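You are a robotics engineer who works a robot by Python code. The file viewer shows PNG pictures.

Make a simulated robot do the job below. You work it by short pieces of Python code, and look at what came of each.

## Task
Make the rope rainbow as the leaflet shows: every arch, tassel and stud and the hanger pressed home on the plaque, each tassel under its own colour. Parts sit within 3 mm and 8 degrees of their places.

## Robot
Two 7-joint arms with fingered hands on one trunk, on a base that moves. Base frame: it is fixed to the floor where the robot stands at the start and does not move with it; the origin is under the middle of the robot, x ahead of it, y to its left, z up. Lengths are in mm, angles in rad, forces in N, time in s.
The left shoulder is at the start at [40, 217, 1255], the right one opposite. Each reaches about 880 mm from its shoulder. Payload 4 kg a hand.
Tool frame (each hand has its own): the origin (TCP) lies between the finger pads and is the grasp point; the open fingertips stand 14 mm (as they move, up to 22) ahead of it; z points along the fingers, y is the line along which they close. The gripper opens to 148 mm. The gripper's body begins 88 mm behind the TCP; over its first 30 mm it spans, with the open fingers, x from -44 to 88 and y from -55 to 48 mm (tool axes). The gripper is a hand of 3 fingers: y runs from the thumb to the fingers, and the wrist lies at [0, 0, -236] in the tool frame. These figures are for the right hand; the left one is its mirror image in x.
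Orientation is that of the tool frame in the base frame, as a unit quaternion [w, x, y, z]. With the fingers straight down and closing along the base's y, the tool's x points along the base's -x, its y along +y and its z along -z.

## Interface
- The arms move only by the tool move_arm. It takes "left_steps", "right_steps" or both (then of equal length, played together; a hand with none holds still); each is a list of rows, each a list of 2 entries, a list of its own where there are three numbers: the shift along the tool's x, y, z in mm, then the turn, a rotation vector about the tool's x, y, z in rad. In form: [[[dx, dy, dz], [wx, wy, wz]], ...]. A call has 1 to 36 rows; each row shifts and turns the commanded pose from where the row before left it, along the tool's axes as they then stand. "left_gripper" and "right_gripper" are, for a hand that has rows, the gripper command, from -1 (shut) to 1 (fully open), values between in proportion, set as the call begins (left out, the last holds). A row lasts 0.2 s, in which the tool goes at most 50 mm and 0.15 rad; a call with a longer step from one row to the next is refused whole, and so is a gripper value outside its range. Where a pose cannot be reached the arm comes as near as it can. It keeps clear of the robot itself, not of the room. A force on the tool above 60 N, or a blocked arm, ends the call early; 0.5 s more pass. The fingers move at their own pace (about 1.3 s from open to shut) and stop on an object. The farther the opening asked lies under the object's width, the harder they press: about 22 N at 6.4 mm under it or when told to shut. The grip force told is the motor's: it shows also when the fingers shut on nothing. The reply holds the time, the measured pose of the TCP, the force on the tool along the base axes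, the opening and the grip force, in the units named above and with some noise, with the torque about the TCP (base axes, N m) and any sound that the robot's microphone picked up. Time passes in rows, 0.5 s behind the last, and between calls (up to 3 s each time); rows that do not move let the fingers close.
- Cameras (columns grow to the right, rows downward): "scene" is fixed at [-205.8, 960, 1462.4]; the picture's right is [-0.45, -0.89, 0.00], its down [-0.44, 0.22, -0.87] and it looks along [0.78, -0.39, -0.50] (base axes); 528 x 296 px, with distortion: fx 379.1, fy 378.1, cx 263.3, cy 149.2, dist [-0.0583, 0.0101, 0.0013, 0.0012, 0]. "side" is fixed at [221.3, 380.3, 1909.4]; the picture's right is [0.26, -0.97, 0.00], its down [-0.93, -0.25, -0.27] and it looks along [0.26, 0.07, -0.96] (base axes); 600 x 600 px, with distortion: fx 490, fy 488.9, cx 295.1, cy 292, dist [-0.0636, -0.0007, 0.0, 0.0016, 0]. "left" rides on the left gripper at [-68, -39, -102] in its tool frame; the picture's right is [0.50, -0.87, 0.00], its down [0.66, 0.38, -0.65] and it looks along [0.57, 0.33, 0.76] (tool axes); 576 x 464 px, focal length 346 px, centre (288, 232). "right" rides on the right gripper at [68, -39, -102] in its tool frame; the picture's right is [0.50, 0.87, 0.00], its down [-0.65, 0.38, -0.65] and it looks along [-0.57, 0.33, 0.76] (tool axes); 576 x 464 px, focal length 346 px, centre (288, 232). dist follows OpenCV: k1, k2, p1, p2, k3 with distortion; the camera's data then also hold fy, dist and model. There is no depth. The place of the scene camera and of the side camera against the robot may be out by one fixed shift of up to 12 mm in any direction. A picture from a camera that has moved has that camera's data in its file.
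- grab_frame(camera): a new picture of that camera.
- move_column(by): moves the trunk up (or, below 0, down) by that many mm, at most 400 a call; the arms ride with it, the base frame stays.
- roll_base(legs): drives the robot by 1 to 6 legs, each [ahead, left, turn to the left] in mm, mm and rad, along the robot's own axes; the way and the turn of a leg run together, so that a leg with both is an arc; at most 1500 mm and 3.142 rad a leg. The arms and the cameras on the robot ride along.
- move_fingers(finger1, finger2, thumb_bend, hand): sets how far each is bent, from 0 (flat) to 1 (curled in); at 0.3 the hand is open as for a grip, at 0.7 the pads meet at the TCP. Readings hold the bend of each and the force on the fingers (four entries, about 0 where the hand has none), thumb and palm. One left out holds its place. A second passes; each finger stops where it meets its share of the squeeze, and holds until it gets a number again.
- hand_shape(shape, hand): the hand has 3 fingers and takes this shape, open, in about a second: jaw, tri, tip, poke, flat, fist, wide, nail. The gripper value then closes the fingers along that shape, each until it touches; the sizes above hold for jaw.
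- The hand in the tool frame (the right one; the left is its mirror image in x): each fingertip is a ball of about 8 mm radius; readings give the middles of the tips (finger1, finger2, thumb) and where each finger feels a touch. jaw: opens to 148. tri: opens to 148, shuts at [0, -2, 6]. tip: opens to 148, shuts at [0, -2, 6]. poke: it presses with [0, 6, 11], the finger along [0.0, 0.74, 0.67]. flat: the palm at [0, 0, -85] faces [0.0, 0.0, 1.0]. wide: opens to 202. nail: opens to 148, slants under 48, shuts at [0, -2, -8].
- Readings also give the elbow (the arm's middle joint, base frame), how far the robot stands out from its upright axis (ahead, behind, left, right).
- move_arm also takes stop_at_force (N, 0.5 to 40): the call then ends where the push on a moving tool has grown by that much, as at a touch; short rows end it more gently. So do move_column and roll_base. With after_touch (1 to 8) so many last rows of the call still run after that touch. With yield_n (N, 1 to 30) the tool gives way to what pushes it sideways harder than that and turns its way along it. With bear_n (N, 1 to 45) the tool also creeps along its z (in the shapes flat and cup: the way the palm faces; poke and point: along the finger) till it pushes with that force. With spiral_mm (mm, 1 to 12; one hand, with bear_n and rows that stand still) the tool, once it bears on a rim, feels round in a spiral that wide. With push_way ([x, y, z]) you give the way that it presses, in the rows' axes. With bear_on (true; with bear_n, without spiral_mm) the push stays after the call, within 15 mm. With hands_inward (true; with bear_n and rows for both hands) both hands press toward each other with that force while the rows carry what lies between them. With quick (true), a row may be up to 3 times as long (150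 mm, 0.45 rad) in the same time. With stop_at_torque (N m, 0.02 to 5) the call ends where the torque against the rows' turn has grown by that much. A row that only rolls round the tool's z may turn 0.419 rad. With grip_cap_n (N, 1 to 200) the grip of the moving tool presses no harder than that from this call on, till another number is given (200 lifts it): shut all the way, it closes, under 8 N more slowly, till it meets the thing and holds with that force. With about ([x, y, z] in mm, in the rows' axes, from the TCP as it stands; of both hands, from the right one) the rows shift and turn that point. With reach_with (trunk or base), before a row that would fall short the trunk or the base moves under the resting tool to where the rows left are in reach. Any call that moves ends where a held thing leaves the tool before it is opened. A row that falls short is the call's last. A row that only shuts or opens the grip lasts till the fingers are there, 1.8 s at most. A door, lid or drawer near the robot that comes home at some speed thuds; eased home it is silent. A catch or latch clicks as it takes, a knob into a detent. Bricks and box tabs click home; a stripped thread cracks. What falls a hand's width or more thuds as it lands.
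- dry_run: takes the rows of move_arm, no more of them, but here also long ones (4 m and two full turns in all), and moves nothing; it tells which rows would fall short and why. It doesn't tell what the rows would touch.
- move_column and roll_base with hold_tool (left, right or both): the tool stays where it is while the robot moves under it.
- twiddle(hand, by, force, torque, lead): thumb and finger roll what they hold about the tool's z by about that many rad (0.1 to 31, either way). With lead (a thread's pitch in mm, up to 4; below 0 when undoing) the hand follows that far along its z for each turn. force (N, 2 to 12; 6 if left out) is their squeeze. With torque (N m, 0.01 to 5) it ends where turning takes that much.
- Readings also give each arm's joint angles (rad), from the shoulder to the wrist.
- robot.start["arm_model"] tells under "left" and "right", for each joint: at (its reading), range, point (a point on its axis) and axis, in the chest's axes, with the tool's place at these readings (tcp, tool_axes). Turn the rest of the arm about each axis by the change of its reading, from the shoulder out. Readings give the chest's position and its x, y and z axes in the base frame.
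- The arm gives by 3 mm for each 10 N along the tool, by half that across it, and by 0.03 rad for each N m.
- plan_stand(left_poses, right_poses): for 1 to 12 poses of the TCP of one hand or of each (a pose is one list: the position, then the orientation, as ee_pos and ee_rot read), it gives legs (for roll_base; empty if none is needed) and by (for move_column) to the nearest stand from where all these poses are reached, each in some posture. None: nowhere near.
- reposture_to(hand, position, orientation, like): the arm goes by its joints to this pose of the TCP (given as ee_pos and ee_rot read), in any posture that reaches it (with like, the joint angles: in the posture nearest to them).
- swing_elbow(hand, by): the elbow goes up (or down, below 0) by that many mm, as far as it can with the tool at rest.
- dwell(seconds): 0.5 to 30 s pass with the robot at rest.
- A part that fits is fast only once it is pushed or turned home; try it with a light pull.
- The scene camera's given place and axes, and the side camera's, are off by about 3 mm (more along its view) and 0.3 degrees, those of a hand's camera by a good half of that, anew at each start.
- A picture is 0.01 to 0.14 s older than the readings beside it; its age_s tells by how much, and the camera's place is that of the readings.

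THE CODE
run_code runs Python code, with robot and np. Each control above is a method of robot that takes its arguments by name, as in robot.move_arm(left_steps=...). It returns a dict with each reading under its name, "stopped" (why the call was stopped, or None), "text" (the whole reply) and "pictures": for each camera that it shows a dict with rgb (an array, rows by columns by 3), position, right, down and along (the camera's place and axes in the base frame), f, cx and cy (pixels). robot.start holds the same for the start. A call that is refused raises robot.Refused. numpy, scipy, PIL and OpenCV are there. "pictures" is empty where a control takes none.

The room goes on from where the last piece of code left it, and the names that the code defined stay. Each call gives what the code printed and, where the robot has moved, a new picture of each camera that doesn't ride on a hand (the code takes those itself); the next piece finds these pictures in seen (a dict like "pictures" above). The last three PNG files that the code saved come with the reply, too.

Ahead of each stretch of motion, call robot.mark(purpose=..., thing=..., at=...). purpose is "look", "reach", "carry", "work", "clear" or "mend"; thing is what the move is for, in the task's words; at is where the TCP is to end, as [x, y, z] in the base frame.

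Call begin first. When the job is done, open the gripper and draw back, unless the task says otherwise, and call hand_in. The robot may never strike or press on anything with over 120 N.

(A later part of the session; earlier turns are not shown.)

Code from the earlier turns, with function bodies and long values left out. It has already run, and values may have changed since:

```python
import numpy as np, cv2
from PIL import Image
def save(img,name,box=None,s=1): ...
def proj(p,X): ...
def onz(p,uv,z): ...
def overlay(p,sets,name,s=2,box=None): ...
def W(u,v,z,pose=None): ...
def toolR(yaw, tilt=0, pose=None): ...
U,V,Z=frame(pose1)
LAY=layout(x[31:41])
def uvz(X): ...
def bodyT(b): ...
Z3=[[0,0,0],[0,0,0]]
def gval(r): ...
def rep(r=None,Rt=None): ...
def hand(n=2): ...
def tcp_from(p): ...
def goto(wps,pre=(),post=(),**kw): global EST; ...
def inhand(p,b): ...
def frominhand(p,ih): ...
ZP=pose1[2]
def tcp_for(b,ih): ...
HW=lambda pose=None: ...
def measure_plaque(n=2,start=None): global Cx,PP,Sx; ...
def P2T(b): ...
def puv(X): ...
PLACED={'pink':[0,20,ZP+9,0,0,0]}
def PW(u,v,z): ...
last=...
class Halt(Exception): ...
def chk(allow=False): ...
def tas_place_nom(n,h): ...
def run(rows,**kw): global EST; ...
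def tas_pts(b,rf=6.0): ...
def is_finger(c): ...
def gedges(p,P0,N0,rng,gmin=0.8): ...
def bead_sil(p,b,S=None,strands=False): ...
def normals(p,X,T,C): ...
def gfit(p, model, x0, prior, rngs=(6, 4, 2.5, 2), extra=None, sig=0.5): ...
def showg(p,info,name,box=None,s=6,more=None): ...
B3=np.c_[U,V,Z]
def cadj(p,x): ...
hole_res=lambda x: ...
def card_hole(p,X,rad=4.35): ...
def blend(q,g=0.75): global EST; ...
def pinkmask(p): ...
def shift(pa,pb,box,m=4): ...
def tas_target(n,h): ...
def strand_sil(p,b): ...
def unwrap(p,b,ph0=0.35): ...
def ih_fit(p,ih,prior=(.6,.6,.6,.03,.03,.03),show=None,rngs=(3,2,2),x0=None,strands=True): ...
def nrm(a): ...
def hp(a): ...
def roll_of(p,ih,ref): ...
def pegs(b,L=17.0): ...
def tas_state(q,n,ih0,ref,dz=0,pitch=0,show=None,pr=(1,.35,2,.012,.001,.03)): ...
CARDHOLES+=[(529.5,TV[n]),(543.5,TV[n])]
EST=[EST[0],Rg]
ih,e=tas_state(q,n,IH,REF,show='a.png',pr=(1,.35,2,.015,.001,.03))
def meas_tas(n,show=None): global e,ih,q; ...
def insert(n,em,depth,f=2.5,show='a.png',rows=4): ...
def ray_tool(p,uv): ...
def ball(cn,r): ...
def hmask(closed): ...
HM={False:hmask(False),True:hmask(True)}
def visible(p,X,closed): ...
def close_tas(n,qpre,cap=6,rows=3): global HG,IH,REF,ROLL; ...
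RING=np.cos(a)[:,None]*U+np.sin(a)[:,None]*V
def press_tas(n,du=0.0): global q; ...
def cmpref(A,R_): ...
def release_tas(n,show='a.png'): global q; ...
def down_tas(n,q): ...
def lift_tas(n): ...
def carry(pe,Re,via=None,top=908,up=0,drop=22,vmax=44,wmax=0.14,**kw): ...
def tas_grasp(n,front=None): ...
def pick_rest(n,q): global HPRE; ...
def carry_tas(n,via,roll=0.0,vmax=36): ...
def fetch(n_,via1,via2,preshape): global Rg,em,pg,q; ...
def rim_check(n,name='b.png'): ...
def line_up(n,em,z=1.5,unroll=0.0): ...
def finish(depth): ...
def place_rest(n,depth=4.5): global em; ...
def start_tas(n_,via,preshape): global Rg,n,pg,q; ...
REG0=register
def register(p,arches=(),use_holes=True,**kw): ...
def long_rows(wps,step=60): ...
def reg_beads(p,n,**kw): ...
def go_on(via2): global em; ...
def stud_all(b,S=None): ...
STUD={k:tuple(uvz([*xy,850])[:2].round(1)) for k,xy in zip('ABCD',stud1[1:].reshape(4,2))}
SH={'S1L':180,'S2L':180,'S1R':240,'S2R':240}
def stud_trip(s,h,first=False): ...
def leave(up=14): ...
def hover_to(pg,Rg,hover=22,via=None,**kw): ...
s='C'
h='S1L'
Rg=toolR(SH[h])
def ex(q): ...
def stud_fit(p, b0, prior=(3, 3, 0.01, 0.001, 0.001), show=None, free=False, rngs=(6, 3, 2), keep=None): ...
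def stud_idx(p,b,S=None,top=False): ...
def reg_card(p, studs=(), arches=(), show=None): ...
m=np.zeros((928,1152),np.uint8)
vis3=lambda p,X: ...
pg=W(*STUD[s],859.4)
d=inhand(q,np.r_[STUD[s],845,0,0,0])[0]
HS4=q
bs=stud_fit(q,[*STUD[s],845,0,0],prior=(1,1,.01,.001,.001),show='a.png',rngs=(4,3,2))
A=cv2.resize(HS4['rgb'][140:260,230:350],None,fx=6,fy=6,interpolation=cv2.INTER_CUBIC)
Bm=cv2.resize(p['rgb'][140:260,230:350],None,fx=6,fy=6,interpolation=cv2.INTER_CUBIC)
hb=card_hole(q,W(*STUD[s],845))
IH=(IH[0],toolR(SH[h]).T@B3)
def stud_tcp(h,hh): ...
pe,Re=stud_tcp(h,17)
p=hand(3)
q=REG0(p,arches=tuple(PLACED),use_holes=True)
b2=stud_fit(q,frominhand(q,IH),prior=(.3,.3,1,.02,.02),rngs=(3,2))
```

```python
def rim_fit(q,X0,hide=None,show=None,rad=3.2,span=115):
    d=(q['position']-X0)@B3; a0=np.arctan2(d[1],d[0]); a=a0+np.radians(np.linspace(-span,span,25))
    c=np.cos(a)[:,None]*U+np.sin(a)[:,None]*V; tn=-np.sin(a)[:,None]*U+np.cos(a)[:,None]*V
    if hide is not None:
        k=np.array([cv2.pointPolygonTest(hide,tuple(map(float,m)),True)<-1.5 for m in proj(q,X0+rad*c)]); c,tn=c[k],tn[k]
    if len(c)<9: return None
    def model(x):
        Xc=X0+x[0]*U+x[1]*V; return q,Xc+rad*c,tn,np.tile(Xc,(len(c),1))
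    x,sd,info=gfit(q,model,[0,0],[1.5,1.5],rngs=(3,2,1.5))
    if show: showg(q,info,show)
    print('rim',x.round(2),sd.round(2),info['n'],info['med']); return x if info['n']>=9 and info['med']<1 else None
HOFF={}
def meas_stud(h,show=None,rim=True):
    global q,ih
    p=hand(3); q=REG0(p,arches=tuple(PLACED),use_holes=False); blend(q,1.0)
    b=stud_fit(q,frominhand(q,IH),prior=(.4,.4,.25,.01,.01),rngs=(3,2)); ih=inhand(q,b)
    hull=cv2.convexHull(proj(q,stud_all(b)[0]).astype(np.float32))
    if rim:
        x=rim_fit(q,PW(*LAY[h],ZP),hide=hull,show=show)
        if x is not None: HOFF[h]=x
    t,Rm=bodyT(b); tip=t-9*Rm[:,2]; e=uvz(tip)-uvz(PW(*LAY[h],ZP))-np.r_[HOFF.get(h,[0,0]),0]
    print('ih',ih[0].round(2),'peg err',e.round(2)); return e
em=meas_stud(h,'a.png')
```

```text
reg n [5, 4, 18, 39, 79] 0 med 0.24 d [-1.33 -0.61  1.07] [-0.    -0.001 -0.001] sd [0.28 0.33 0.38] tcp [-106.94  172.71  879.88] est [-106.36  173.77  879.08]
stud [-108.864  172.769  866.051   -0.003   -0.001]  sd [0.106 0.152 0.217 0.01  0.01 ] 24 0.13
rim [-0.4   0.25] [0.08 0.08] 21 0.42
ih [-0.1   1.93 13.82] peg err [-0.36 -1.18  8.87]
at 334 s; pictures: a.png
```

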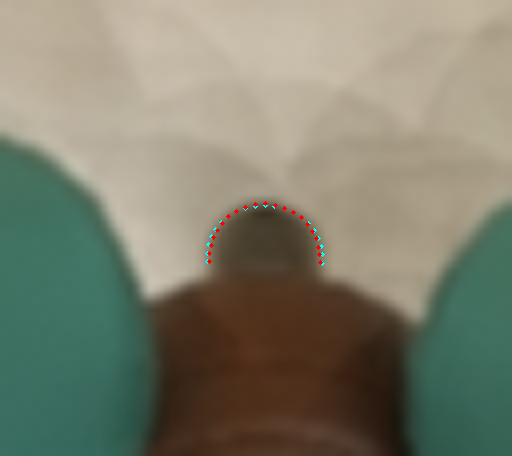

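```python
def stud_line(h,em,z=1.6):
    p0,R0=EST; goto([(p0+B3@[-em[0]*.9,-em[1]*.9,z-em[2]],R0)],n=2 if em[2]<6 else 3); chk(); return meas_stud(h,rim=False)
def stud_push(h,em,f=8):
    p0,R0=EST; c=np.array([-em[0],-em[1],0])*0.8
    robot.mark(purpose='work',thing='stud',at=[float(a) for a in p0+B3@(c+[0,0,-em[2]-9])])
    goto([(p0+B3@(c+[0,0,-0.4]),R0),(p0+B3@(c+[0,0,-em[2]-9-4.5]),R0)],n=7,stop_at_force=f); rep(); sn='snap' in last['text']
    return meas_stud(h,rim=False),sn
em=stud_line(h,em)
if np.hypot(*em[:2])>1.2: em=stud_line(h,em)
if np.hypot(*em[:2])<1.2:
    em,sn=stud_push(h,em); save(q['rgb'],'a.png',box=(200,120,380,280),s=6)
```

```text
reg n [5, 3, 16, 38, 80] 0 med 0.24 d [-0.47 -0.16  0.2 ] [-0.001  0.001  0.001] sd [0.27 0.33 0.37] tcp [-106.83  173.79  871.99] est [-106.62  173.78  872.6 ]
stud [-108.769  173.881  858.173   -0.004   -0.001]  sd [0.112 0.157 0.222 0.01  0.01 ] 24 0.18
ih [-0.13  1.95 13.82] peg err [-0.26 -0.08  1.  ]
t 337.3 stop stopped in row 7 (left hand): the force on the tool changed by as much as was asked; the commanded pose now lies on the row's line, as far along as the tool got uvz [-105.73  172.35  860.9 ] F [1.2 0.4 3.4] M [-0.03 -0.01  0.02] gap 17.7 grip 9.1 
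    left_bend: [0.65, 0.65, 0.66]
    left_finger forces: [9.8, 8.8, 0.0, 0.0, 8.4, 0.1]
    left_fingertips: [[-15.7, 8.7, 4.5], [15.0, 8.4, 5.1], [0.4, -14.4, 4.6]]
    left_touch: [[-10.5, 7.9, 6.3], [9.2, 7.6, 6.1], [0.1, -10.0, 7.1]]
    left_joint angles: [1.15, 1.696, -1.895, 1.056, -1.407, 1.141, -2.019]
    left joints allow a turn about the tool's z of: [0.873, -4.887]
    stopped in row 7 (left hand): the force on the tool changed by as much as was asked; the commanded pose now lies on the row's line, as far along as the tool got
reg n [7, 3, 14, 39, 80] 0 med 0.26 d [-1.52  0.    1.43] [-0.001  0.001 -0.   ] sd [0.25 0.32 0.33] tcp [-106.78  172.8   861.44] est [-105.73  172.35  860.9 ]
stud [-109.152  172.743  847.631   -0.003   -0.001]  sd [0.115 0.157 0.226 0.01  0.01 ] 23 0.23
ih [ 0.02  2.39 13.81] peg err [-0.65 -1.21 -9.55]
at 337 s; pictures: scene, side, a.png
```

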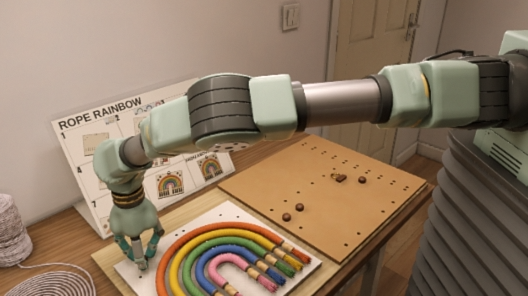

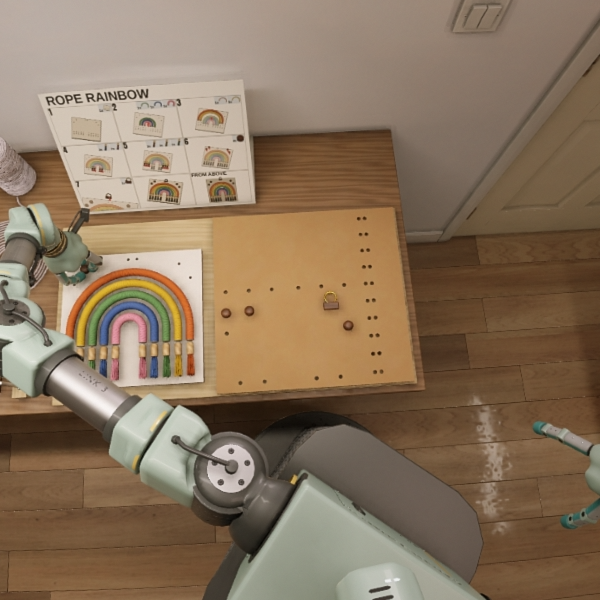

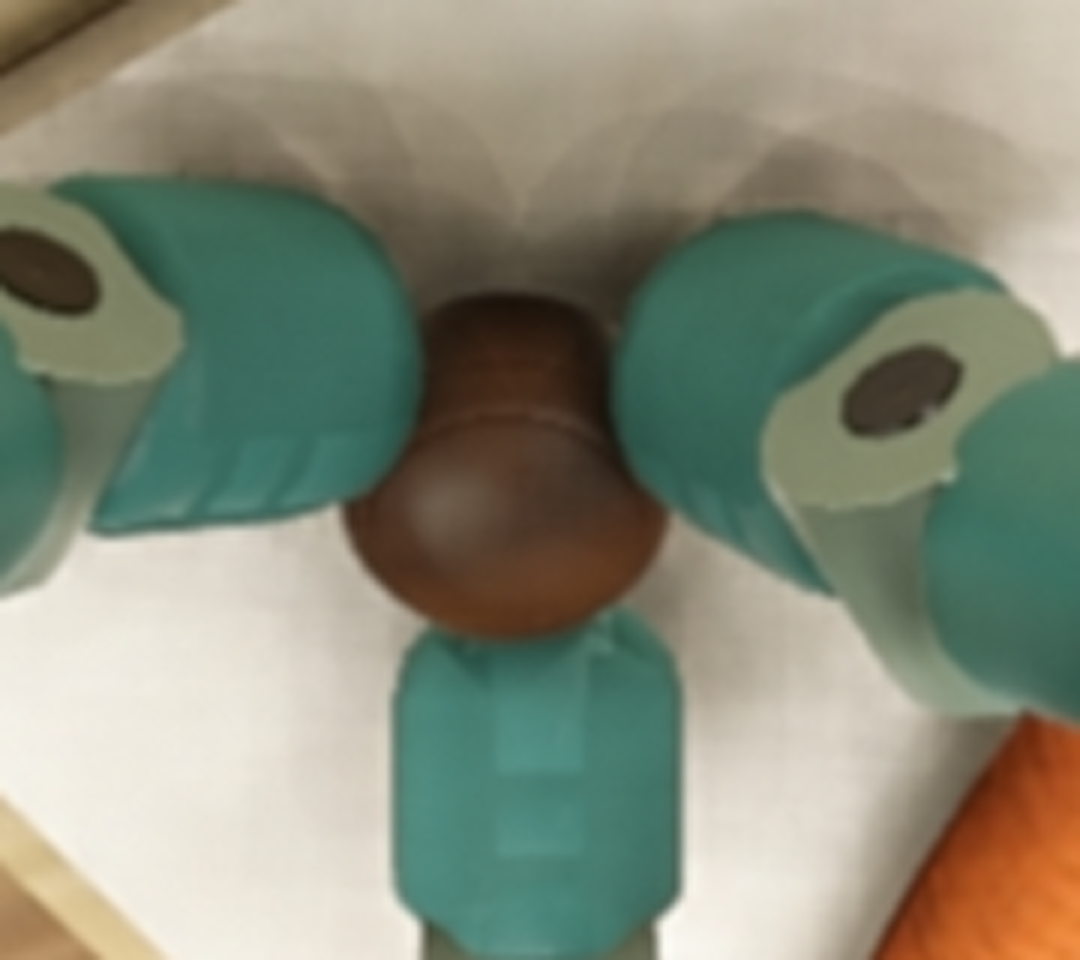

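```python
p0,R0=EST; goto([(p0+[0,0,-7],R0)],n=6,stop_at_force=14); rep()
```

```text
t 338.7 stop None uvz [-105.57  172.19  860.7 ] F [-0.6  0.4 14.6] M [-0.06 -0.02  0.  ] gap 17.6 grip 9.0 
    left_bend: [0.65, 0.65, 0.66]
    left_finger forces: [12.7, 14.3, 0.1, 0.0, 12.5, 0.0]
    left_fingertips: [[-15.7, 8.7, 4.5], [15.0, 8.4, 5.1], [0.4, -14.4, 4.6]]
    left_touch: [[-10.8, 8.1, 7.0], [11.9, 6.9, 9.1], [0.1, -10.6, 9.2]]
    left_joint angles: [1.148, 1.691, -1.902, 1.045, -1.389, 1.133, -2.025]
    left joints allow a turn about the tool's z of: [0.873, -4.887]
at 339 s; pictures: scene, side
```

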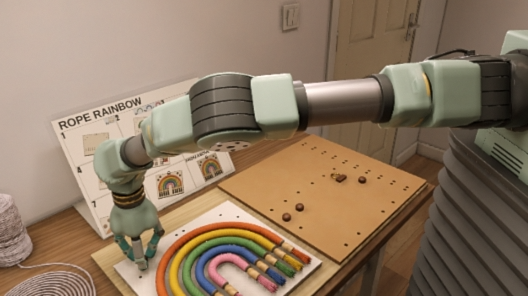

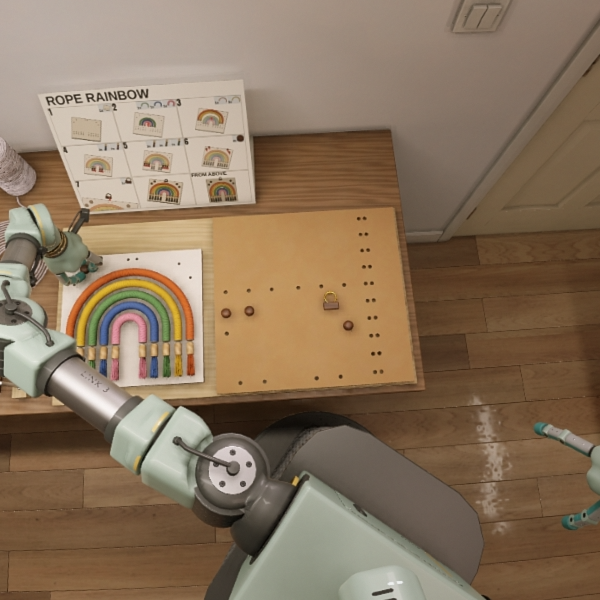

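```python
def stud_top(h):
    global q
    c=PW(*LAY[h],ZP)+B3@np.r_[HOFF.get(h,[0,0]),0]; R0=EST[1]
    for k in range(2):
        p0=EST[0]; goto([(np.r_[p0[:2],ZP+12+14+4.5],R0)],n=3,left_gripper=gval(21))
        if not(last['stopped'] and 'left the tool' in last['stopped']): break
    chk(); p=hand(2); q=REG0(p,arches=tuple(PLACED)); blend(q,0.9)
    b=stud_fit(q,np.r_[uvz(c),0,0,0],prior=(1,1,.3,.01,.01),rngs=(4,3,2),show='a.png'); print('seat off',(b[:3]-uvz(c)).round(2))
    R0=EST[1]; top=W(b[0],b[1],ZP+12+14)
    if EST[0][2]<top[2]+1.5: raise Halt('too low to shut')
    goto([(top+[0,0,max(3,EST[0][2]-top[2]-1)],R0),(top+[0,0,-7],R0)],n=6,pre=[Z3],left_gripper=gval(9),stop_at_force=8); rep()
    return 'snap' in last['text']
print(stud_top(h)); p=hand(2); save(p['rgb'],'b.png',box=(200,120,380,280),s=6)
```

```text
reg n [1, 2, 25, 35, 83] 0 med 0.24 d [0.35 0.5  0.43] [-0.001  0.001 -0.   ] sd [0.29 0.33 0.38] tcp [-107.    172.95  878.63] est [-106.78  172.8   878.68]
stud [-108.367  173.289  848.121   -0.003    0.001]  sd [0.101 0.145 0.242 0.01  0.009] 48 0.21
seat off [ 0.13 -0.63 -0.06]
t 342.5 stop stopped in row 6 (left hand): the force on the tool changed by as much as was asked; the commanded pose now lies on the row's line, as far along as the tool got uvz [-108.33  174.93  874.6 ] F [1.1 0.5 2.4] M [0.03 0.01 0.  ] gap 0.0 grip 9.2 
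    left_bend: [0.7, 0.7, 0.7]
    left_finger forces: [0.1, 0.0, 0.0, 0.0, 0.0, 0.0]
    left_fingertips: [[-4.4, 4.1, 5.7], [5.7, 4.5, 6.9], [0.8, -6.4, 5.7]]
    left_joint angles: [1.136, 1.719, -1.831, 1.072, -1.459, 1.187, -2.018]
    left joints allow a turn about the tool's z of: [0.873, -4.887]
    heard: snap
    stopped in row 6 (left hand): the force on the tool changed by as much as was asked; the commanded pose now lies on the row's line, as far along as the tool got
True
at 342 s; pictures: scene, side, a.png, b.png
```

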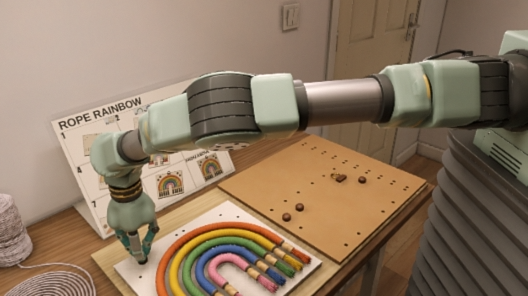

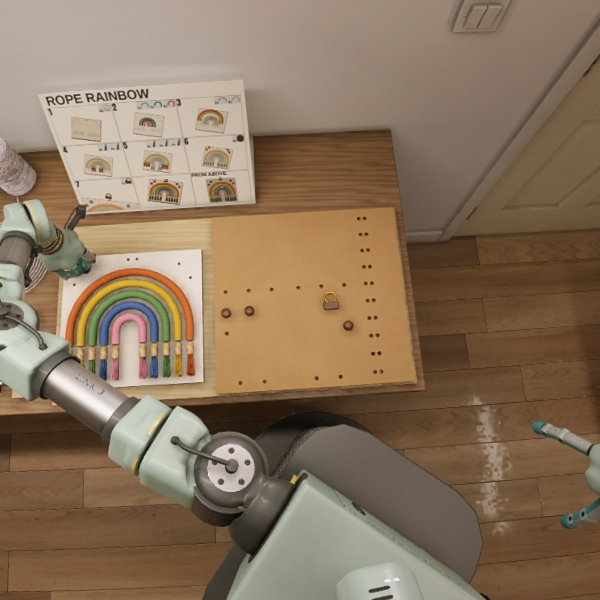

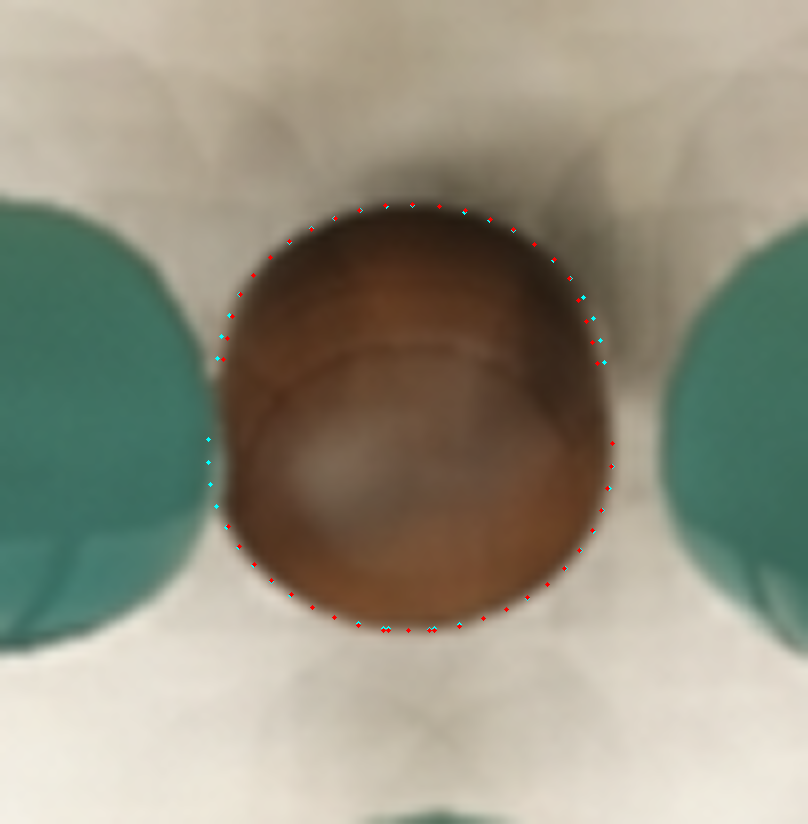

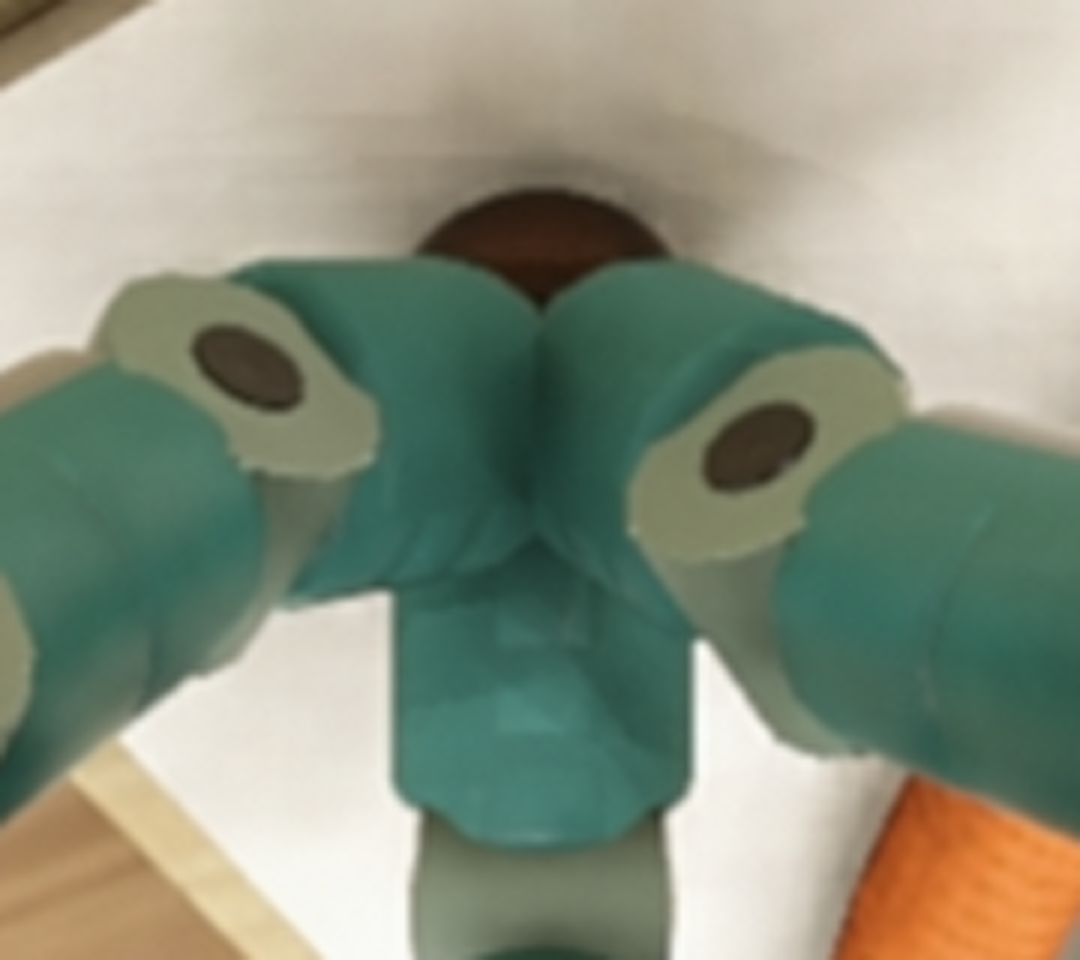

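```python
SDONE=['S1L']; SON=['A','B','D']; ZS=860.5
def vis_studs(p): return tuple(k for k in SON if vis3(p,stud_all(np.r_[STUD[k],845,0,0,0])[0]).mean()>0.6 and np.linalg.norm(W(*STUD[k],850)-p['position'])<230)
def stud_hover(s_,h_,via=None):
    global s,h,pg,Rg,q
    s,h=s_,h_; Rg=toolR(SH[h]); pg=W(*STUD[s],ZS)
    robot.mark(purpose='reach',thing='stud',at=[float(a) for a in pg])
    leave(9); hover_to(pg,Rg,via=via,left_gripper=gval(23),grip_cap_n=9)
    p=hand(3); q=reg_card(p,studs=vis_studs(p),show='a.png')
    return stud_fit(q,[*STUD[s],845,0,0])
def stud_take():
    global q,IH,pg
    blend(q,0.9); pg=W(*STUD[s],ZS)-Rg@[0,1.0,0]
    for k in range(3):
        goto([(pg,Rg)],n=4 if k==0 else 2,stop_at_force=3); chk(allow=True)
        p=hand(3); q=reg_card(p,studs=vis_studs(p)); blend(q,0.9)
        b=stud_fit(q,[*STUD[s],845,0,0]); d=inhand(q,b)[0]; print('in tool',d.round(2))
        if np.hypot(d[0],d[1]-1)<1.6 and 14.6<d[2]<16.3: break
    else: raise Halt('not centred')
    run([Z3]*3,left_gripper=-1,grip_cap_n=9); rep(); SON.remove(s)
    p=hand(3); p=dict(q,rgb=p['rgb'])
    bs=stud_fit(p,b,prior=(1.2,1.2,.01,.001,.001),show='b.png',rngs=(5,3,2)); IH=(inhand(p,bs)[0],Rg.T@B3); print('IH',IH[0].round(2)); CARDHOLES.append(STUD[s])
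b=stud_hover('A','S2L')
if np.hypot(*(b[:2]-STUD[s]))<1: stud_take()
```

```text
t 345.9 stop None uvz [215.33  46.85 883.3 ] F [-0.3 -0.1 -0.8] M [-0.   -0.03  0.01] gap 30.6 grip 0.0 rot [ 0.008  0.001 -0.003]
    left_bend: [0.62, 0.62, 0.62]
    left_finger forces: [0.1, 0.0, 0.0, 0.0, 0.1, 0.0]
    left_fingertips: [[-18.7, 11.4, 5.3], [20.1, 11.3, 6.2], [-0.2, -23.5, 5.8]]
    left_joint angles: [0.981, 1.621, -1.487, 2.274, -2.297, 1.382, -0.585]
    left joints allow a turn about the tool's z of: [2.269, -3.491]
card reg holes 2 n 91 med 0.29 d [0.46 0.49 1.03] sd [0.31 0.28 0.31] tcp [214.98  46.71 885.22] est [212.8  49.8 882.5]
stud [212.961  49.747 845.      0.      0.   ]  sd [0.054 0.057 0.01  0.001 0.001] 50 0.31
card reg holes 2 n 84 med 0.29 d [-0.39  0.71  1.23] sd [0.26 0.25 0.22] tcp [213.02  50.21 859.55] est [213.8  49.8 860.5]
stud [212.774  49.681 845.001  -0.      0.   ]  sd [0.055 0.063 0.01  0.001 0.001] 51 0.53
in tool [ 0.45  0.26 14.55]
card reg holes 2 n 85 med 0.25 d [0.45 0.74 1.76] sd [0.26 0.25 0.24] tcp [213.    49.67 859.99] est [213.8  49.8 860.5]
stud [212.859  49.77  845.     -0.      0.   ]  sd [0.053 0.058 0.01  0.001 0.001] 51 0.45
in tool [-0.03  0.16 14.99]
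t 350.0 stop None uvz [212.76  49.21 858.6 ] F [0.  0.  0.1] M [-0.02  0.01  0.02] gap 20.0 grip 9.0 
    left_mean force: [-0.09, 0.0, 0.46]
    left_bend: [0.66, 0.66, 0.65]
    left_finger forces: [7.9, 7.8, 0.0, 0.1, 7.4, 0.0]
    left_fingertips: [[-14.7, 7.2, 5.1], [14.0, 8.2, 5.0], [0.5, -16.5, 5.5]]
    left_touch: [[-10.2, 6.1, 5.8], [8.5, 6.6, 5.4], [0.3, -11.7, 4.6]]
    left_joint angles: [0.937, 1.587, -1.52, 2.22, -2.313, 1.306, -0.56]
    left joints allow a turn about the tool's z of: [2.443, -3.491]
stud [212.859  49.77  845.001  -0.      0.   ]  sd [0.053 0.058 0.01  0.001 0.001] 51 0.45
IH [-0.03  0.16 14.99]
at 350 s; pictures: scene, side, a.png, b.png
```

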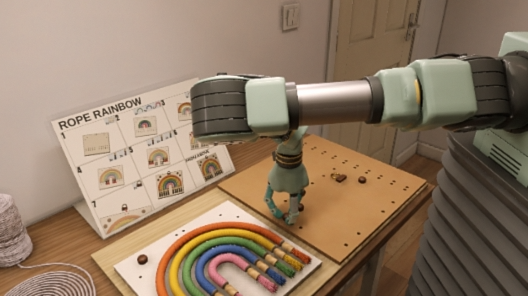

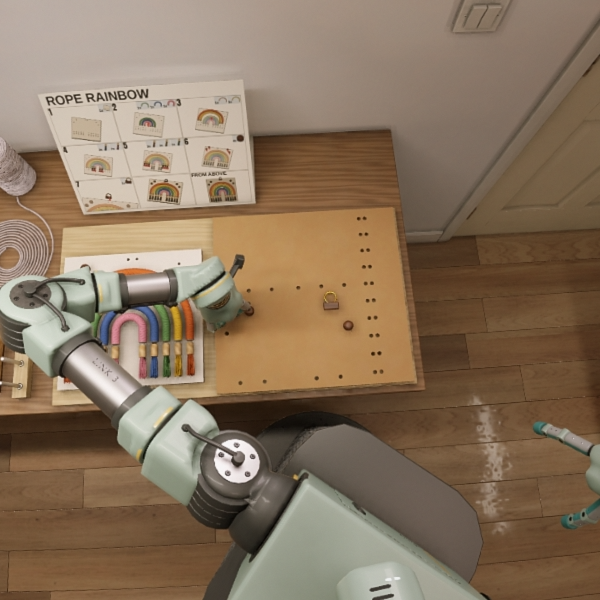

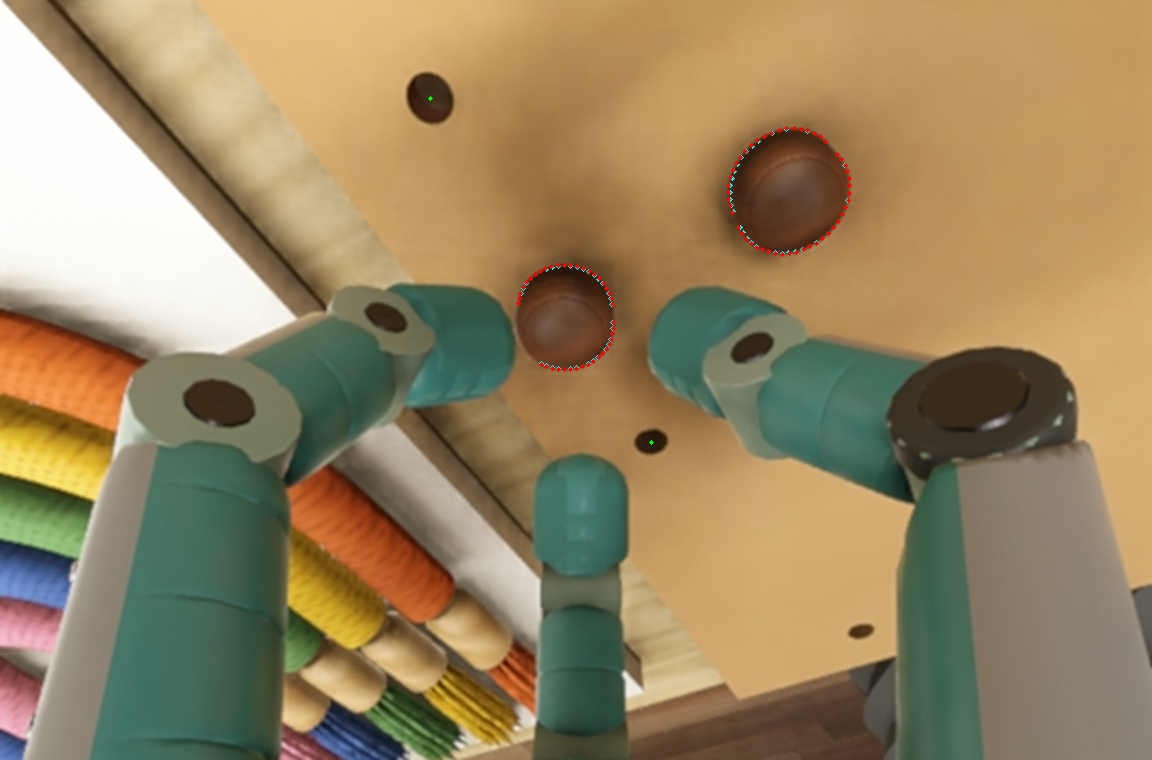

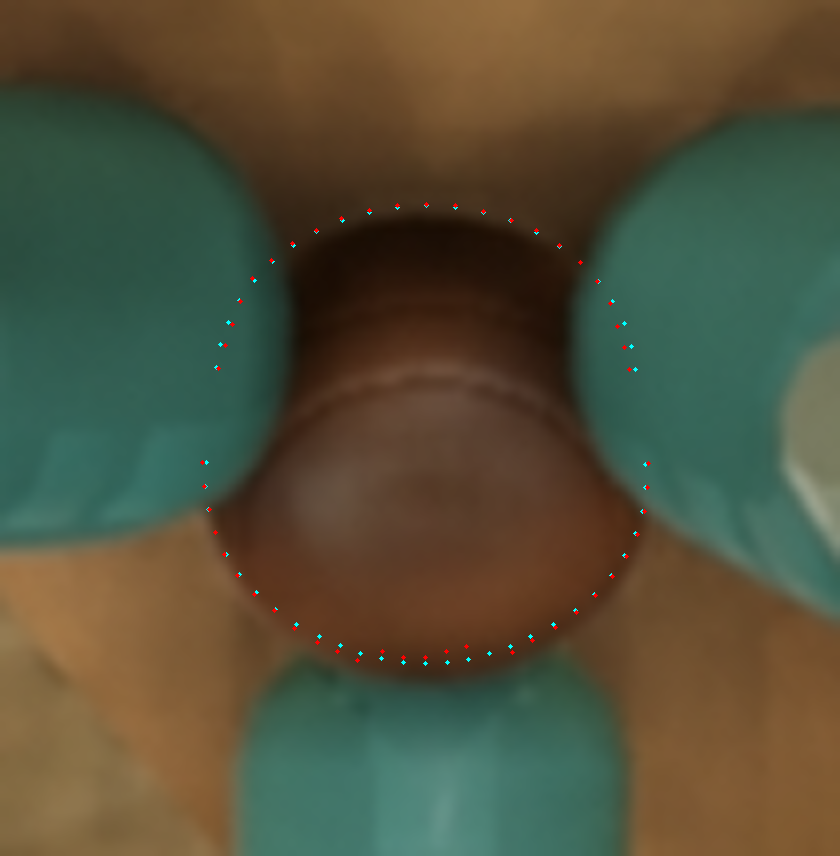

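```python
def stud_ih(zb):
    global IH
    p=hand(3); ih0=(np.array([0,0.8,zb]),Rg.T@B3)
    bs=stud_fit(p,frominhand(p,ih0),prior=(1.2,1.2,.01,.001,.001),show='b.png',rngs=(5,3,2)); IH=(inhand(p,bs)[0],Rg.T@B3); print('IH',IH[0].round(2))
def stud_carry(via=None):
    robot.mark(purpose='carry',thing='stud',at=[float(a) for a in stud_tcp(h,0)[0]])
    goto([(EST[0]+[0,0,13],EST[1])],n=4); chk()
    if last['left_finger forces'][4]<4: raise Halt('grip')
    pe,Re=stud_tcp(h,17.5); carry(pe,Re,via=via,up=10,vmax=40)
    return meas_stud(h,'a.png')
stud_ih(15.0); em=stud_carry()
```

```text
stud [212.922  48.772 843.947   0.003  -0.001]  sd [0.073 0.079 0.01  0.001 0.001] 29 0.39
IH [ 0.54  0.33 15.  ]
rows 11
t 354.1 stop None uvz [-133.54  138.96  878.5 ] F [-0.  -0.1  0. ] M [ 0.03 -0.01  0.03] gap 20.0 grip 9.1 rot [-0.003  0.005  0.002]
    left_bend: [0.66, 0.66, 0.65]
    left_finger forces: [7.6, 7.3, 0.0, 0.1, 7.4, 0.1]
    left_fingertips: [[-14.7, 7.2, 5.1], [14.0, 8.2, 5.0], [0.5, -16.5, 5.5]]
    left_touch: [[-9.7, 5.3, 6.0], [8.6, 5.9, 5.6], [0.2, -10.3, 6.8]]
    left_joint angles: [1.014, 1.808, -1.792, 1.147, -1.374, 1.121, -2.058]
    left joints allow a turn about the tool's z of: [0.873, -5.061]
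reg n [11, 15, 8, 22, 69] 0 med 0.32 d [ 0.27 -0.3   0.49] [ 0. -0. -0.] sd [0.29 0.31 0.33] tcp [-134.53  139.54  880.13] est [-133.83  139.26  880.68]
stud [-134.533  139.728  866.267   -0.005    0.007]  sd [0.159 0.256 0.4   0.01  0.01 ] 24 0.17
rim [-0.42  0.02] [0.1  0.09] 14 0.14
ih [-0.23 -0.08 13.86] peg err [-0.02  0.94  9.09]
at 354 s; pictures: scene, side, b.png, a.png
```

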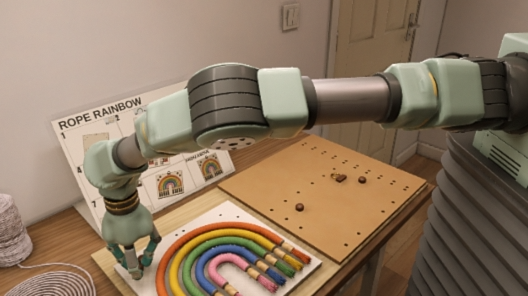

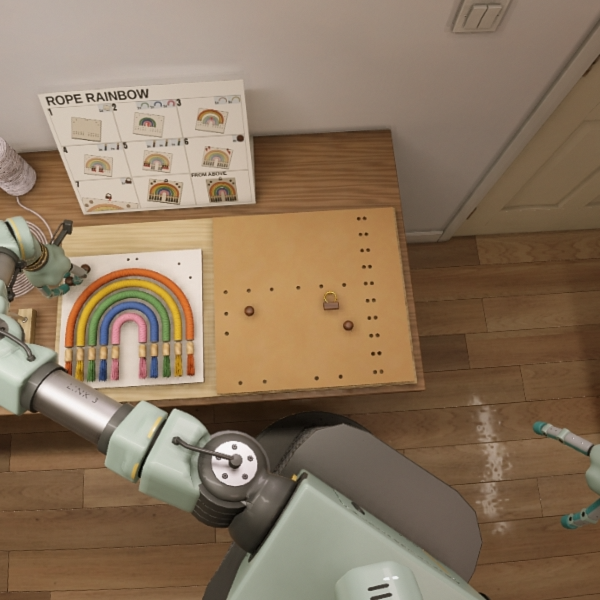

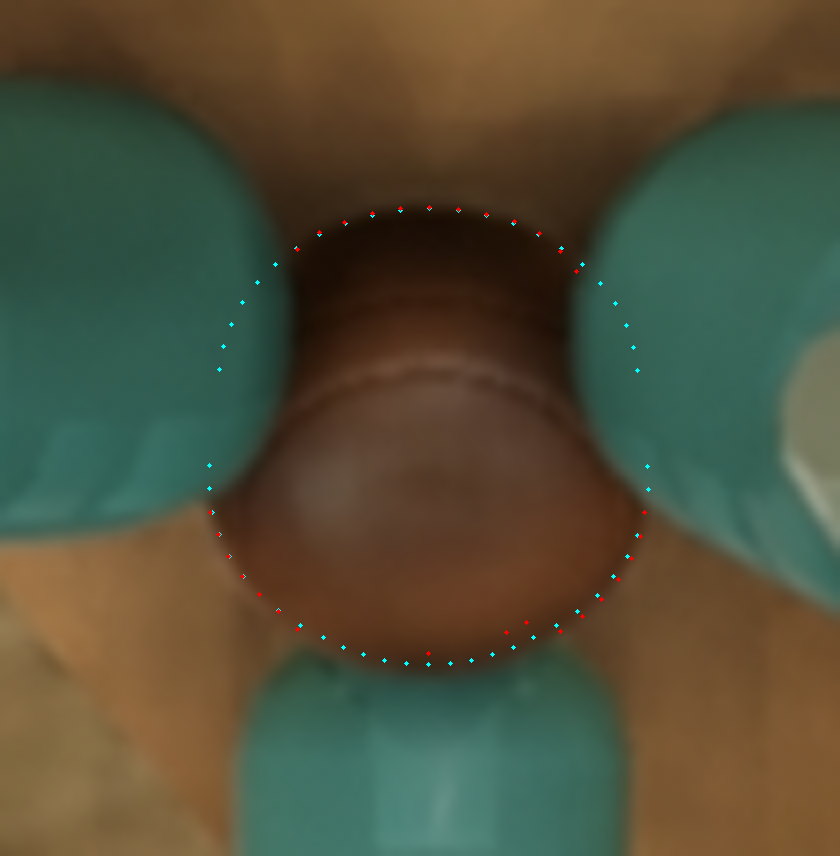

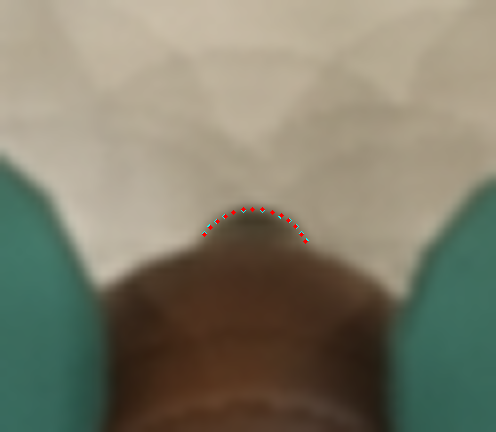

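```python
IH=(ih[0],IH[1])
def stud_set(h,em,depth=8.0):
    p0,R0=EST; c=np.array([-em[0],-em[1],0])*0.8
    goto([(p0+B3@(c+[0,0,-0.4]),R0),(p0+B3@(c+[0,0,-em[2]-depth]),R0)],n=5,stop_at_force=4); rep()
    return meas_stud(h,rim=False),'snap' in last['text']
def stud_finish(em):
    em=stud_line(h,em)
    if np.hypot(*em[:2])>1.2: em=stud_line(h,em)
    if np.hypot(*em[:2])>1.2: raise Halt('not lined up')
    em,sn=stud_set(h,em)
    if em[2]>-5: raise Halt('not in')
    robot.mark(purpose='work',thing='stud',at=[float(a) for a in PW(*LAY[h],ZP+26)])
    ok=stud_top(h); print('pressed',ok)
    if ok: SDONE.append(h)
stud_finish(em)
```

```text
reg n [8, 16, 5, 23, 69] 0 med 0.3 d [ 0.71 -0.72  0.69] [-0.     0.001  0.   ] sd [0.28 0.3  0.31] tcp [-134.14  138.64  872.01] est [-134.51  138.69  872.64]
stud [-134.029  138.894  858.257   -0.006    0.009]  sd [0.112 0.152 0.221 0.01  0.01 ] 26 0.2
ih [-0.3  -0.21 13.75] peg err [0.47 0.1  1.08]
t 356.6 stop None uvz [-133.35  139.84  862.2 ] F [-0.3  0.   0.5] M [ 0.03 -0.01  0.02] gap 20.0 grip 9.2 
    left_bend: [0.66, 0.66, 0.65]
    left_finger forces: [7.5, 7.4, 0.1, 0.0, 7.6, 0.0]
    left_fingertips: [[-14.7, 7.2, 5.1], [14.0, 8.2, 5.0], [0.5, -16.5, 5.5]]
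    left_touch: [[-9.4, 5.0, 5.6], [8.7, 6.6, 5.7], [-1.0, -10.7, 6.4]]
    left_joint angles: [1.021, 1.782, -1.857, 1.127, -1.316, 1.065, -2.061]
    left joints allow a turn about the tool's z of: [0.873, -5.061]
reg n [14, 5, 17, 70] 0 med 0.27 d [ 0.54 -0.8   1.03] [-0.001  0.     0.001] sd [0.28 0.29 0.31] tcp [-134.47  138.46  863.56] est [-134.51  138.56  862.93]
stud [-134.441  138.698  849.718   -0.005    0.009]  sd [0.106 0.144 0.206 0.01  0.01 ] 25 0.24
ih [-0.27 -0.13 13.84] peg err [ 0.06 -0.09 -7.46]
reg n [9, 9, 3, 29, 68] 0 med 0.29 d [-0.19  1.1  -0.02] [-0.     0.001 -0.   ] sd [0.29 0.3  0.34] tcp [-134.7   138.96  878.66] est [-134.47  138.46  878.68]
stud [-134.619  137.959  848.152   -0.001    0.001]  sd [0.108 0.146 0.244 0.01  0.01 ] 47 0.3
seat off [-0.04 -0.78 -0.03]
t 360.5 stop stopped in row 6 (left hand): the force on the tool changed by as much as was asked; the commanded pose now lies on the row's line, as far along as the tool got uvz [-134.78  138.75  873.6 ] F [-0.9  0.6  2.6] M [ 0.    0.   -0.02] gap 0.0 grip 9.3 
    left_bend: [0.71, 0.7, 0.7]
    left_finger forces: [0.0, 0.0, 0.0, 0.0, 0.1, 0.0]
    left_fingertips: [[-6.4, 2.8, 6.1], [6.4, 2.6, 6.0], [-0.1, -6.4, 6.0]]
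    left_joint angles: [0.991, 1.815, -1.778, 1.157, -1.365, 1.108, -2.051]
    left joints allow a turn about the tool's z of: [0.873, -5.061]
    heard: snap
    stopped in row 6 (left hand): the force on the tool changed by as much as was asked; the commanded pose now lies on the row's line, as far along as the tool got
pressed True
at 360 s; pictures: scene, side, a.png
```

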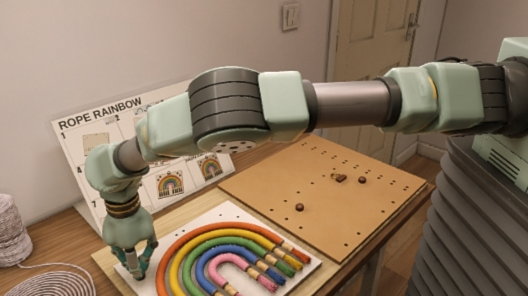

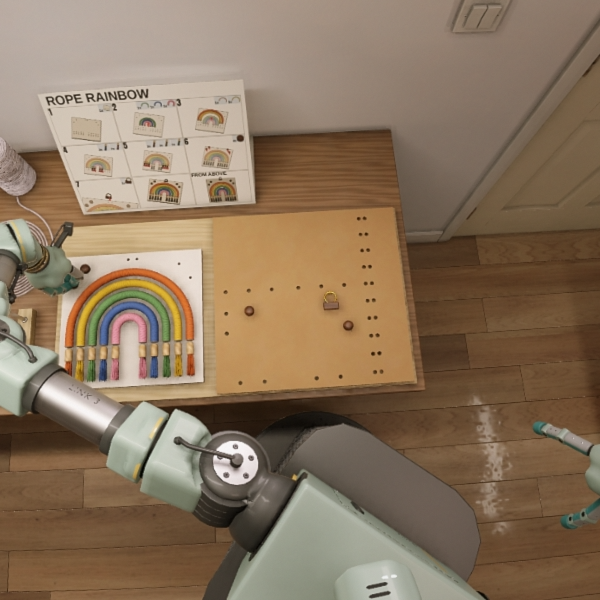

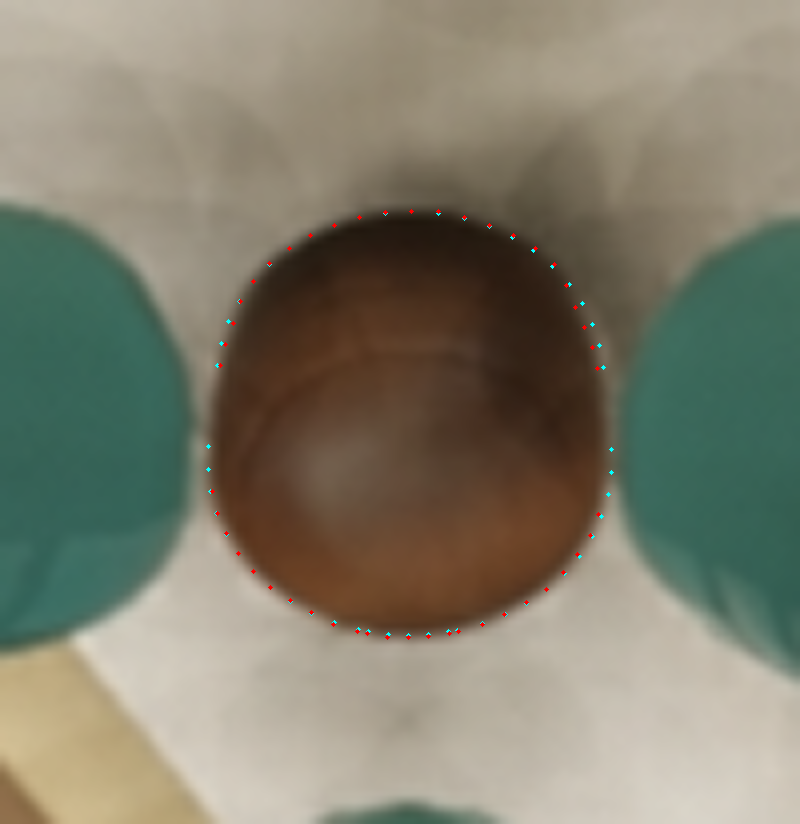

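```python
ZS=859.9
def stud_take():
    global q,IH,pg
    blend(q,0.9); pg=W(*STUD[s],ZS)-Rg@[0,0.8,0]
    for k in range(3):
        goto([(pg,Rg)],n=4 if k==0 else 2,stop_at_force=3); chk(allow=True)
        p=hand(3); q=reg_card(p,studs=vis_studs(p)); blend(q,0.9)
        b=stud_fit(q,[*STUD[s],845,0,0]); d=inhand(q,b)[0]; print('in tool',d.round(2))
        if np.hypot(d[0],d[1]-0.8)<1.7 and d[2]<16.2: break
    else: raise Halt('not centred')
    run([Z3]*3,left_gripper=-1,grip_cap_n=9); rep(); SON.remove(s); CARDHOLES.append(STUD[s]); stud_ih(d[2]-0.4)
def tip_centre():
    T_=np.array(last['left_fingertips'])[:,:2]; A=2*(T_[1:]-T_[0]); return np.linalg.solve(A,(T_[1:]**2).sum(1)-(T_[0]**2).sum())
def meas_stud(h,show=None,rim=True,zp=.25):
    global q,ih
    p=hand(3); q=REG0(p,arches=tuple(PLACED),use_holes=False); blend(q,1.0)
    b=stud_fit(q,frominhand(q,IH),prior=(.6,.6,zp,.01,.01),rngs=(3,2)); ih=inhand(q,b)
    hull=cv2.convexHull(proj(q,stud_all(b)[0]).astype(np.float32))
    if rim:
        x=rim_fit(q,PW(*LAY[h],ZP),hide=hull,show=show)
        if x is not None: HOFF[h]=x
    t,Rm=bodyT(b); tip=t-9*Rm[:,2]; e=uvz(tip)-uvz(PW(*LAY[h],ZP))-np.r_[HOFF.get(h,[0,0]),0]
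    print('ih',ih[0].round(2),'tips',tip_centre().round(2),'peg err',e.round(2)); return e
def stud_carry(via=None):
    global IH
    robot.mark(purpose='carry',thing='stud',at=[float(a) for a in stud_tcp(h,0)[0]])
    goto([(EST[0]+[0,0,13],EST[1])],n=4); chk()
    if last['left_finger forces'][4]<4: raise Halt('grip')
    pe,Re=stud_tcp(h,18.5); carry(pe,Re,via=via,up=10,vmax=40)
    e=meas_stud(h,'a.png',zp=0.8); IH=(ih[0],IH[1]); overlay(q,[(HW(),(0,255,0))],'b.png',s=2); return e
b=stud_hover('B','S1R')
if np.hypot(*(b[:2]-STUD[s]))<1: stud_take(); em=stud_carry()
```

```text
t 364.2 stop None uvz [267.63  49.86 884.5 ] F [-0.6  0.  -0.2] M [-0.01 -0.01  0.  ] gap 30.4 grip 0.1 rot [-0.003  0.001 -0.002]
    left_bend: [0.62, 0.62, 0.61]
    left_finger forces: [0.0, 0.1, 0.1, 0.0, 0.1, 0.0]
    left_fingertips: [[-18.8, 11.2, 6.5], [19.6, 11.6, 6.0], [0.9, -23.0, 5.7]]
    left_joint angles: [0.92, 1.468, -1.347, 2.262, -2.349, 1.531, 0.513]
    left joints allow a turn about the tool's z of: [3.491, -2.443]
card reg holes 3 n 43 med 0.26 d [0.37 0.91 1.67] sd [0.32 0.31 0.37] tcp [267.59  49.96 886.28] est [265.5  51.8 881.9]
stud [265.391  51.765 845.     -0.     -0.   ]  sd [0.057 0.057 0.01  0.001 0.001] 50 0.39
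card reg holes 2 n 33 med 0.33 d [ 1.06 -0.37 -0.45] sd [0.28 0.29 0.28] tcp [265.97  51.62 858.4 ] est [264.67  51.72 858.  ]
stud [265.05   51.391 845.     -0.      0.   ]  sd [0.058 0.07  0.01  0.001 0.001] 50 0.77
in tool [-0.74  0.67 13.4 ]
t 367.4 stop None uvz [264.61  51.85 857.5 ] F [ 0.   0.9 -0.2] M [ 0.03  0.02 -0.01] gap 20.7 grip 8.9 
    left_mean force: [-0.19, 0.18, 1.18]
    left_bend: [0.66, 0.66, 0.64]
    left_finger forces: [7.2, 6.9, 0.1, 0.0, 7.1, 0.1]
    left_fingertips: [[-14.9, 9.2, 4.2], [13.4, 7.5, 4.9], [0.1, -17.0, 5.3]]
    left_touch: [[-9.6, 4.9, 5.1], [9.6, 5.9, 4.7], [-0.7, -11.1, 5.5]]
    left_joint angles: [0.862, 1.447, -1.372, 2.217, -2.375, 1.443, 0.541]
    left joints allow a turn about the tool's z of: [3.491, -2.443]
stud [264.543  54.368 844.31    0.     -0.006]  sd [0.086 0.084 0.01  0.001 0.001] 29 0.62
IH [-1.02 -0.93 13.  ]
rows 8
t 370.6 stop None uvz [105.73 170.95 879.7 ] F [0.3 0.5 0.1] M [0.   0.   0.01] gap 20.7 grip 9.1 rot [ 0.003 -0.001  0.007]
    left_bend: [0.66, 0.66, 0.64]
    left_finger forces: [7.1, 7.0, 0.1, 0.1, 7.2, 0.1]
    left_fingertips: [[-15.3, 8.1, 4.5], [13.4, 7.5, 4.9], [0.1, -17.0, 5.3]]
    left_touch: [[-10.6, 5.4, 4.5], [9.2, 5.5, 5.1], [-0.3, -12.4, 6.1]]
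    left_joint angles: [0.845, 1.648, -1.332, 1.688, -1.927, 1.265, -0.171]
    left joints allow a turn about the tool's z of: [2.793, -3.142]
reg n [13, 8, 20, 37, 75] 0 med 0.27 d [ 0.44 -0.74  1.02] [-0.001 -0.003 -0.   ] sd [0.16 0.41 0.36] tcp [105.55 170.65 880.76] est [108.11 172.32 879.68]
stud [105.183 171.88  867.677   0.002  -0.003]  sd [0.14  0.209 0.339 0.01  0.01 ] 28 0.14
rim [-0.15  0.67] [0.08 0.08] 22 0.3
ih [-0.94 -0.83 13.08] tips [-1.12 -0.48] peg err [-2.34 -2.41 10.5 ]
at 371 s; pictures: scene, side, a.png, b.png
```

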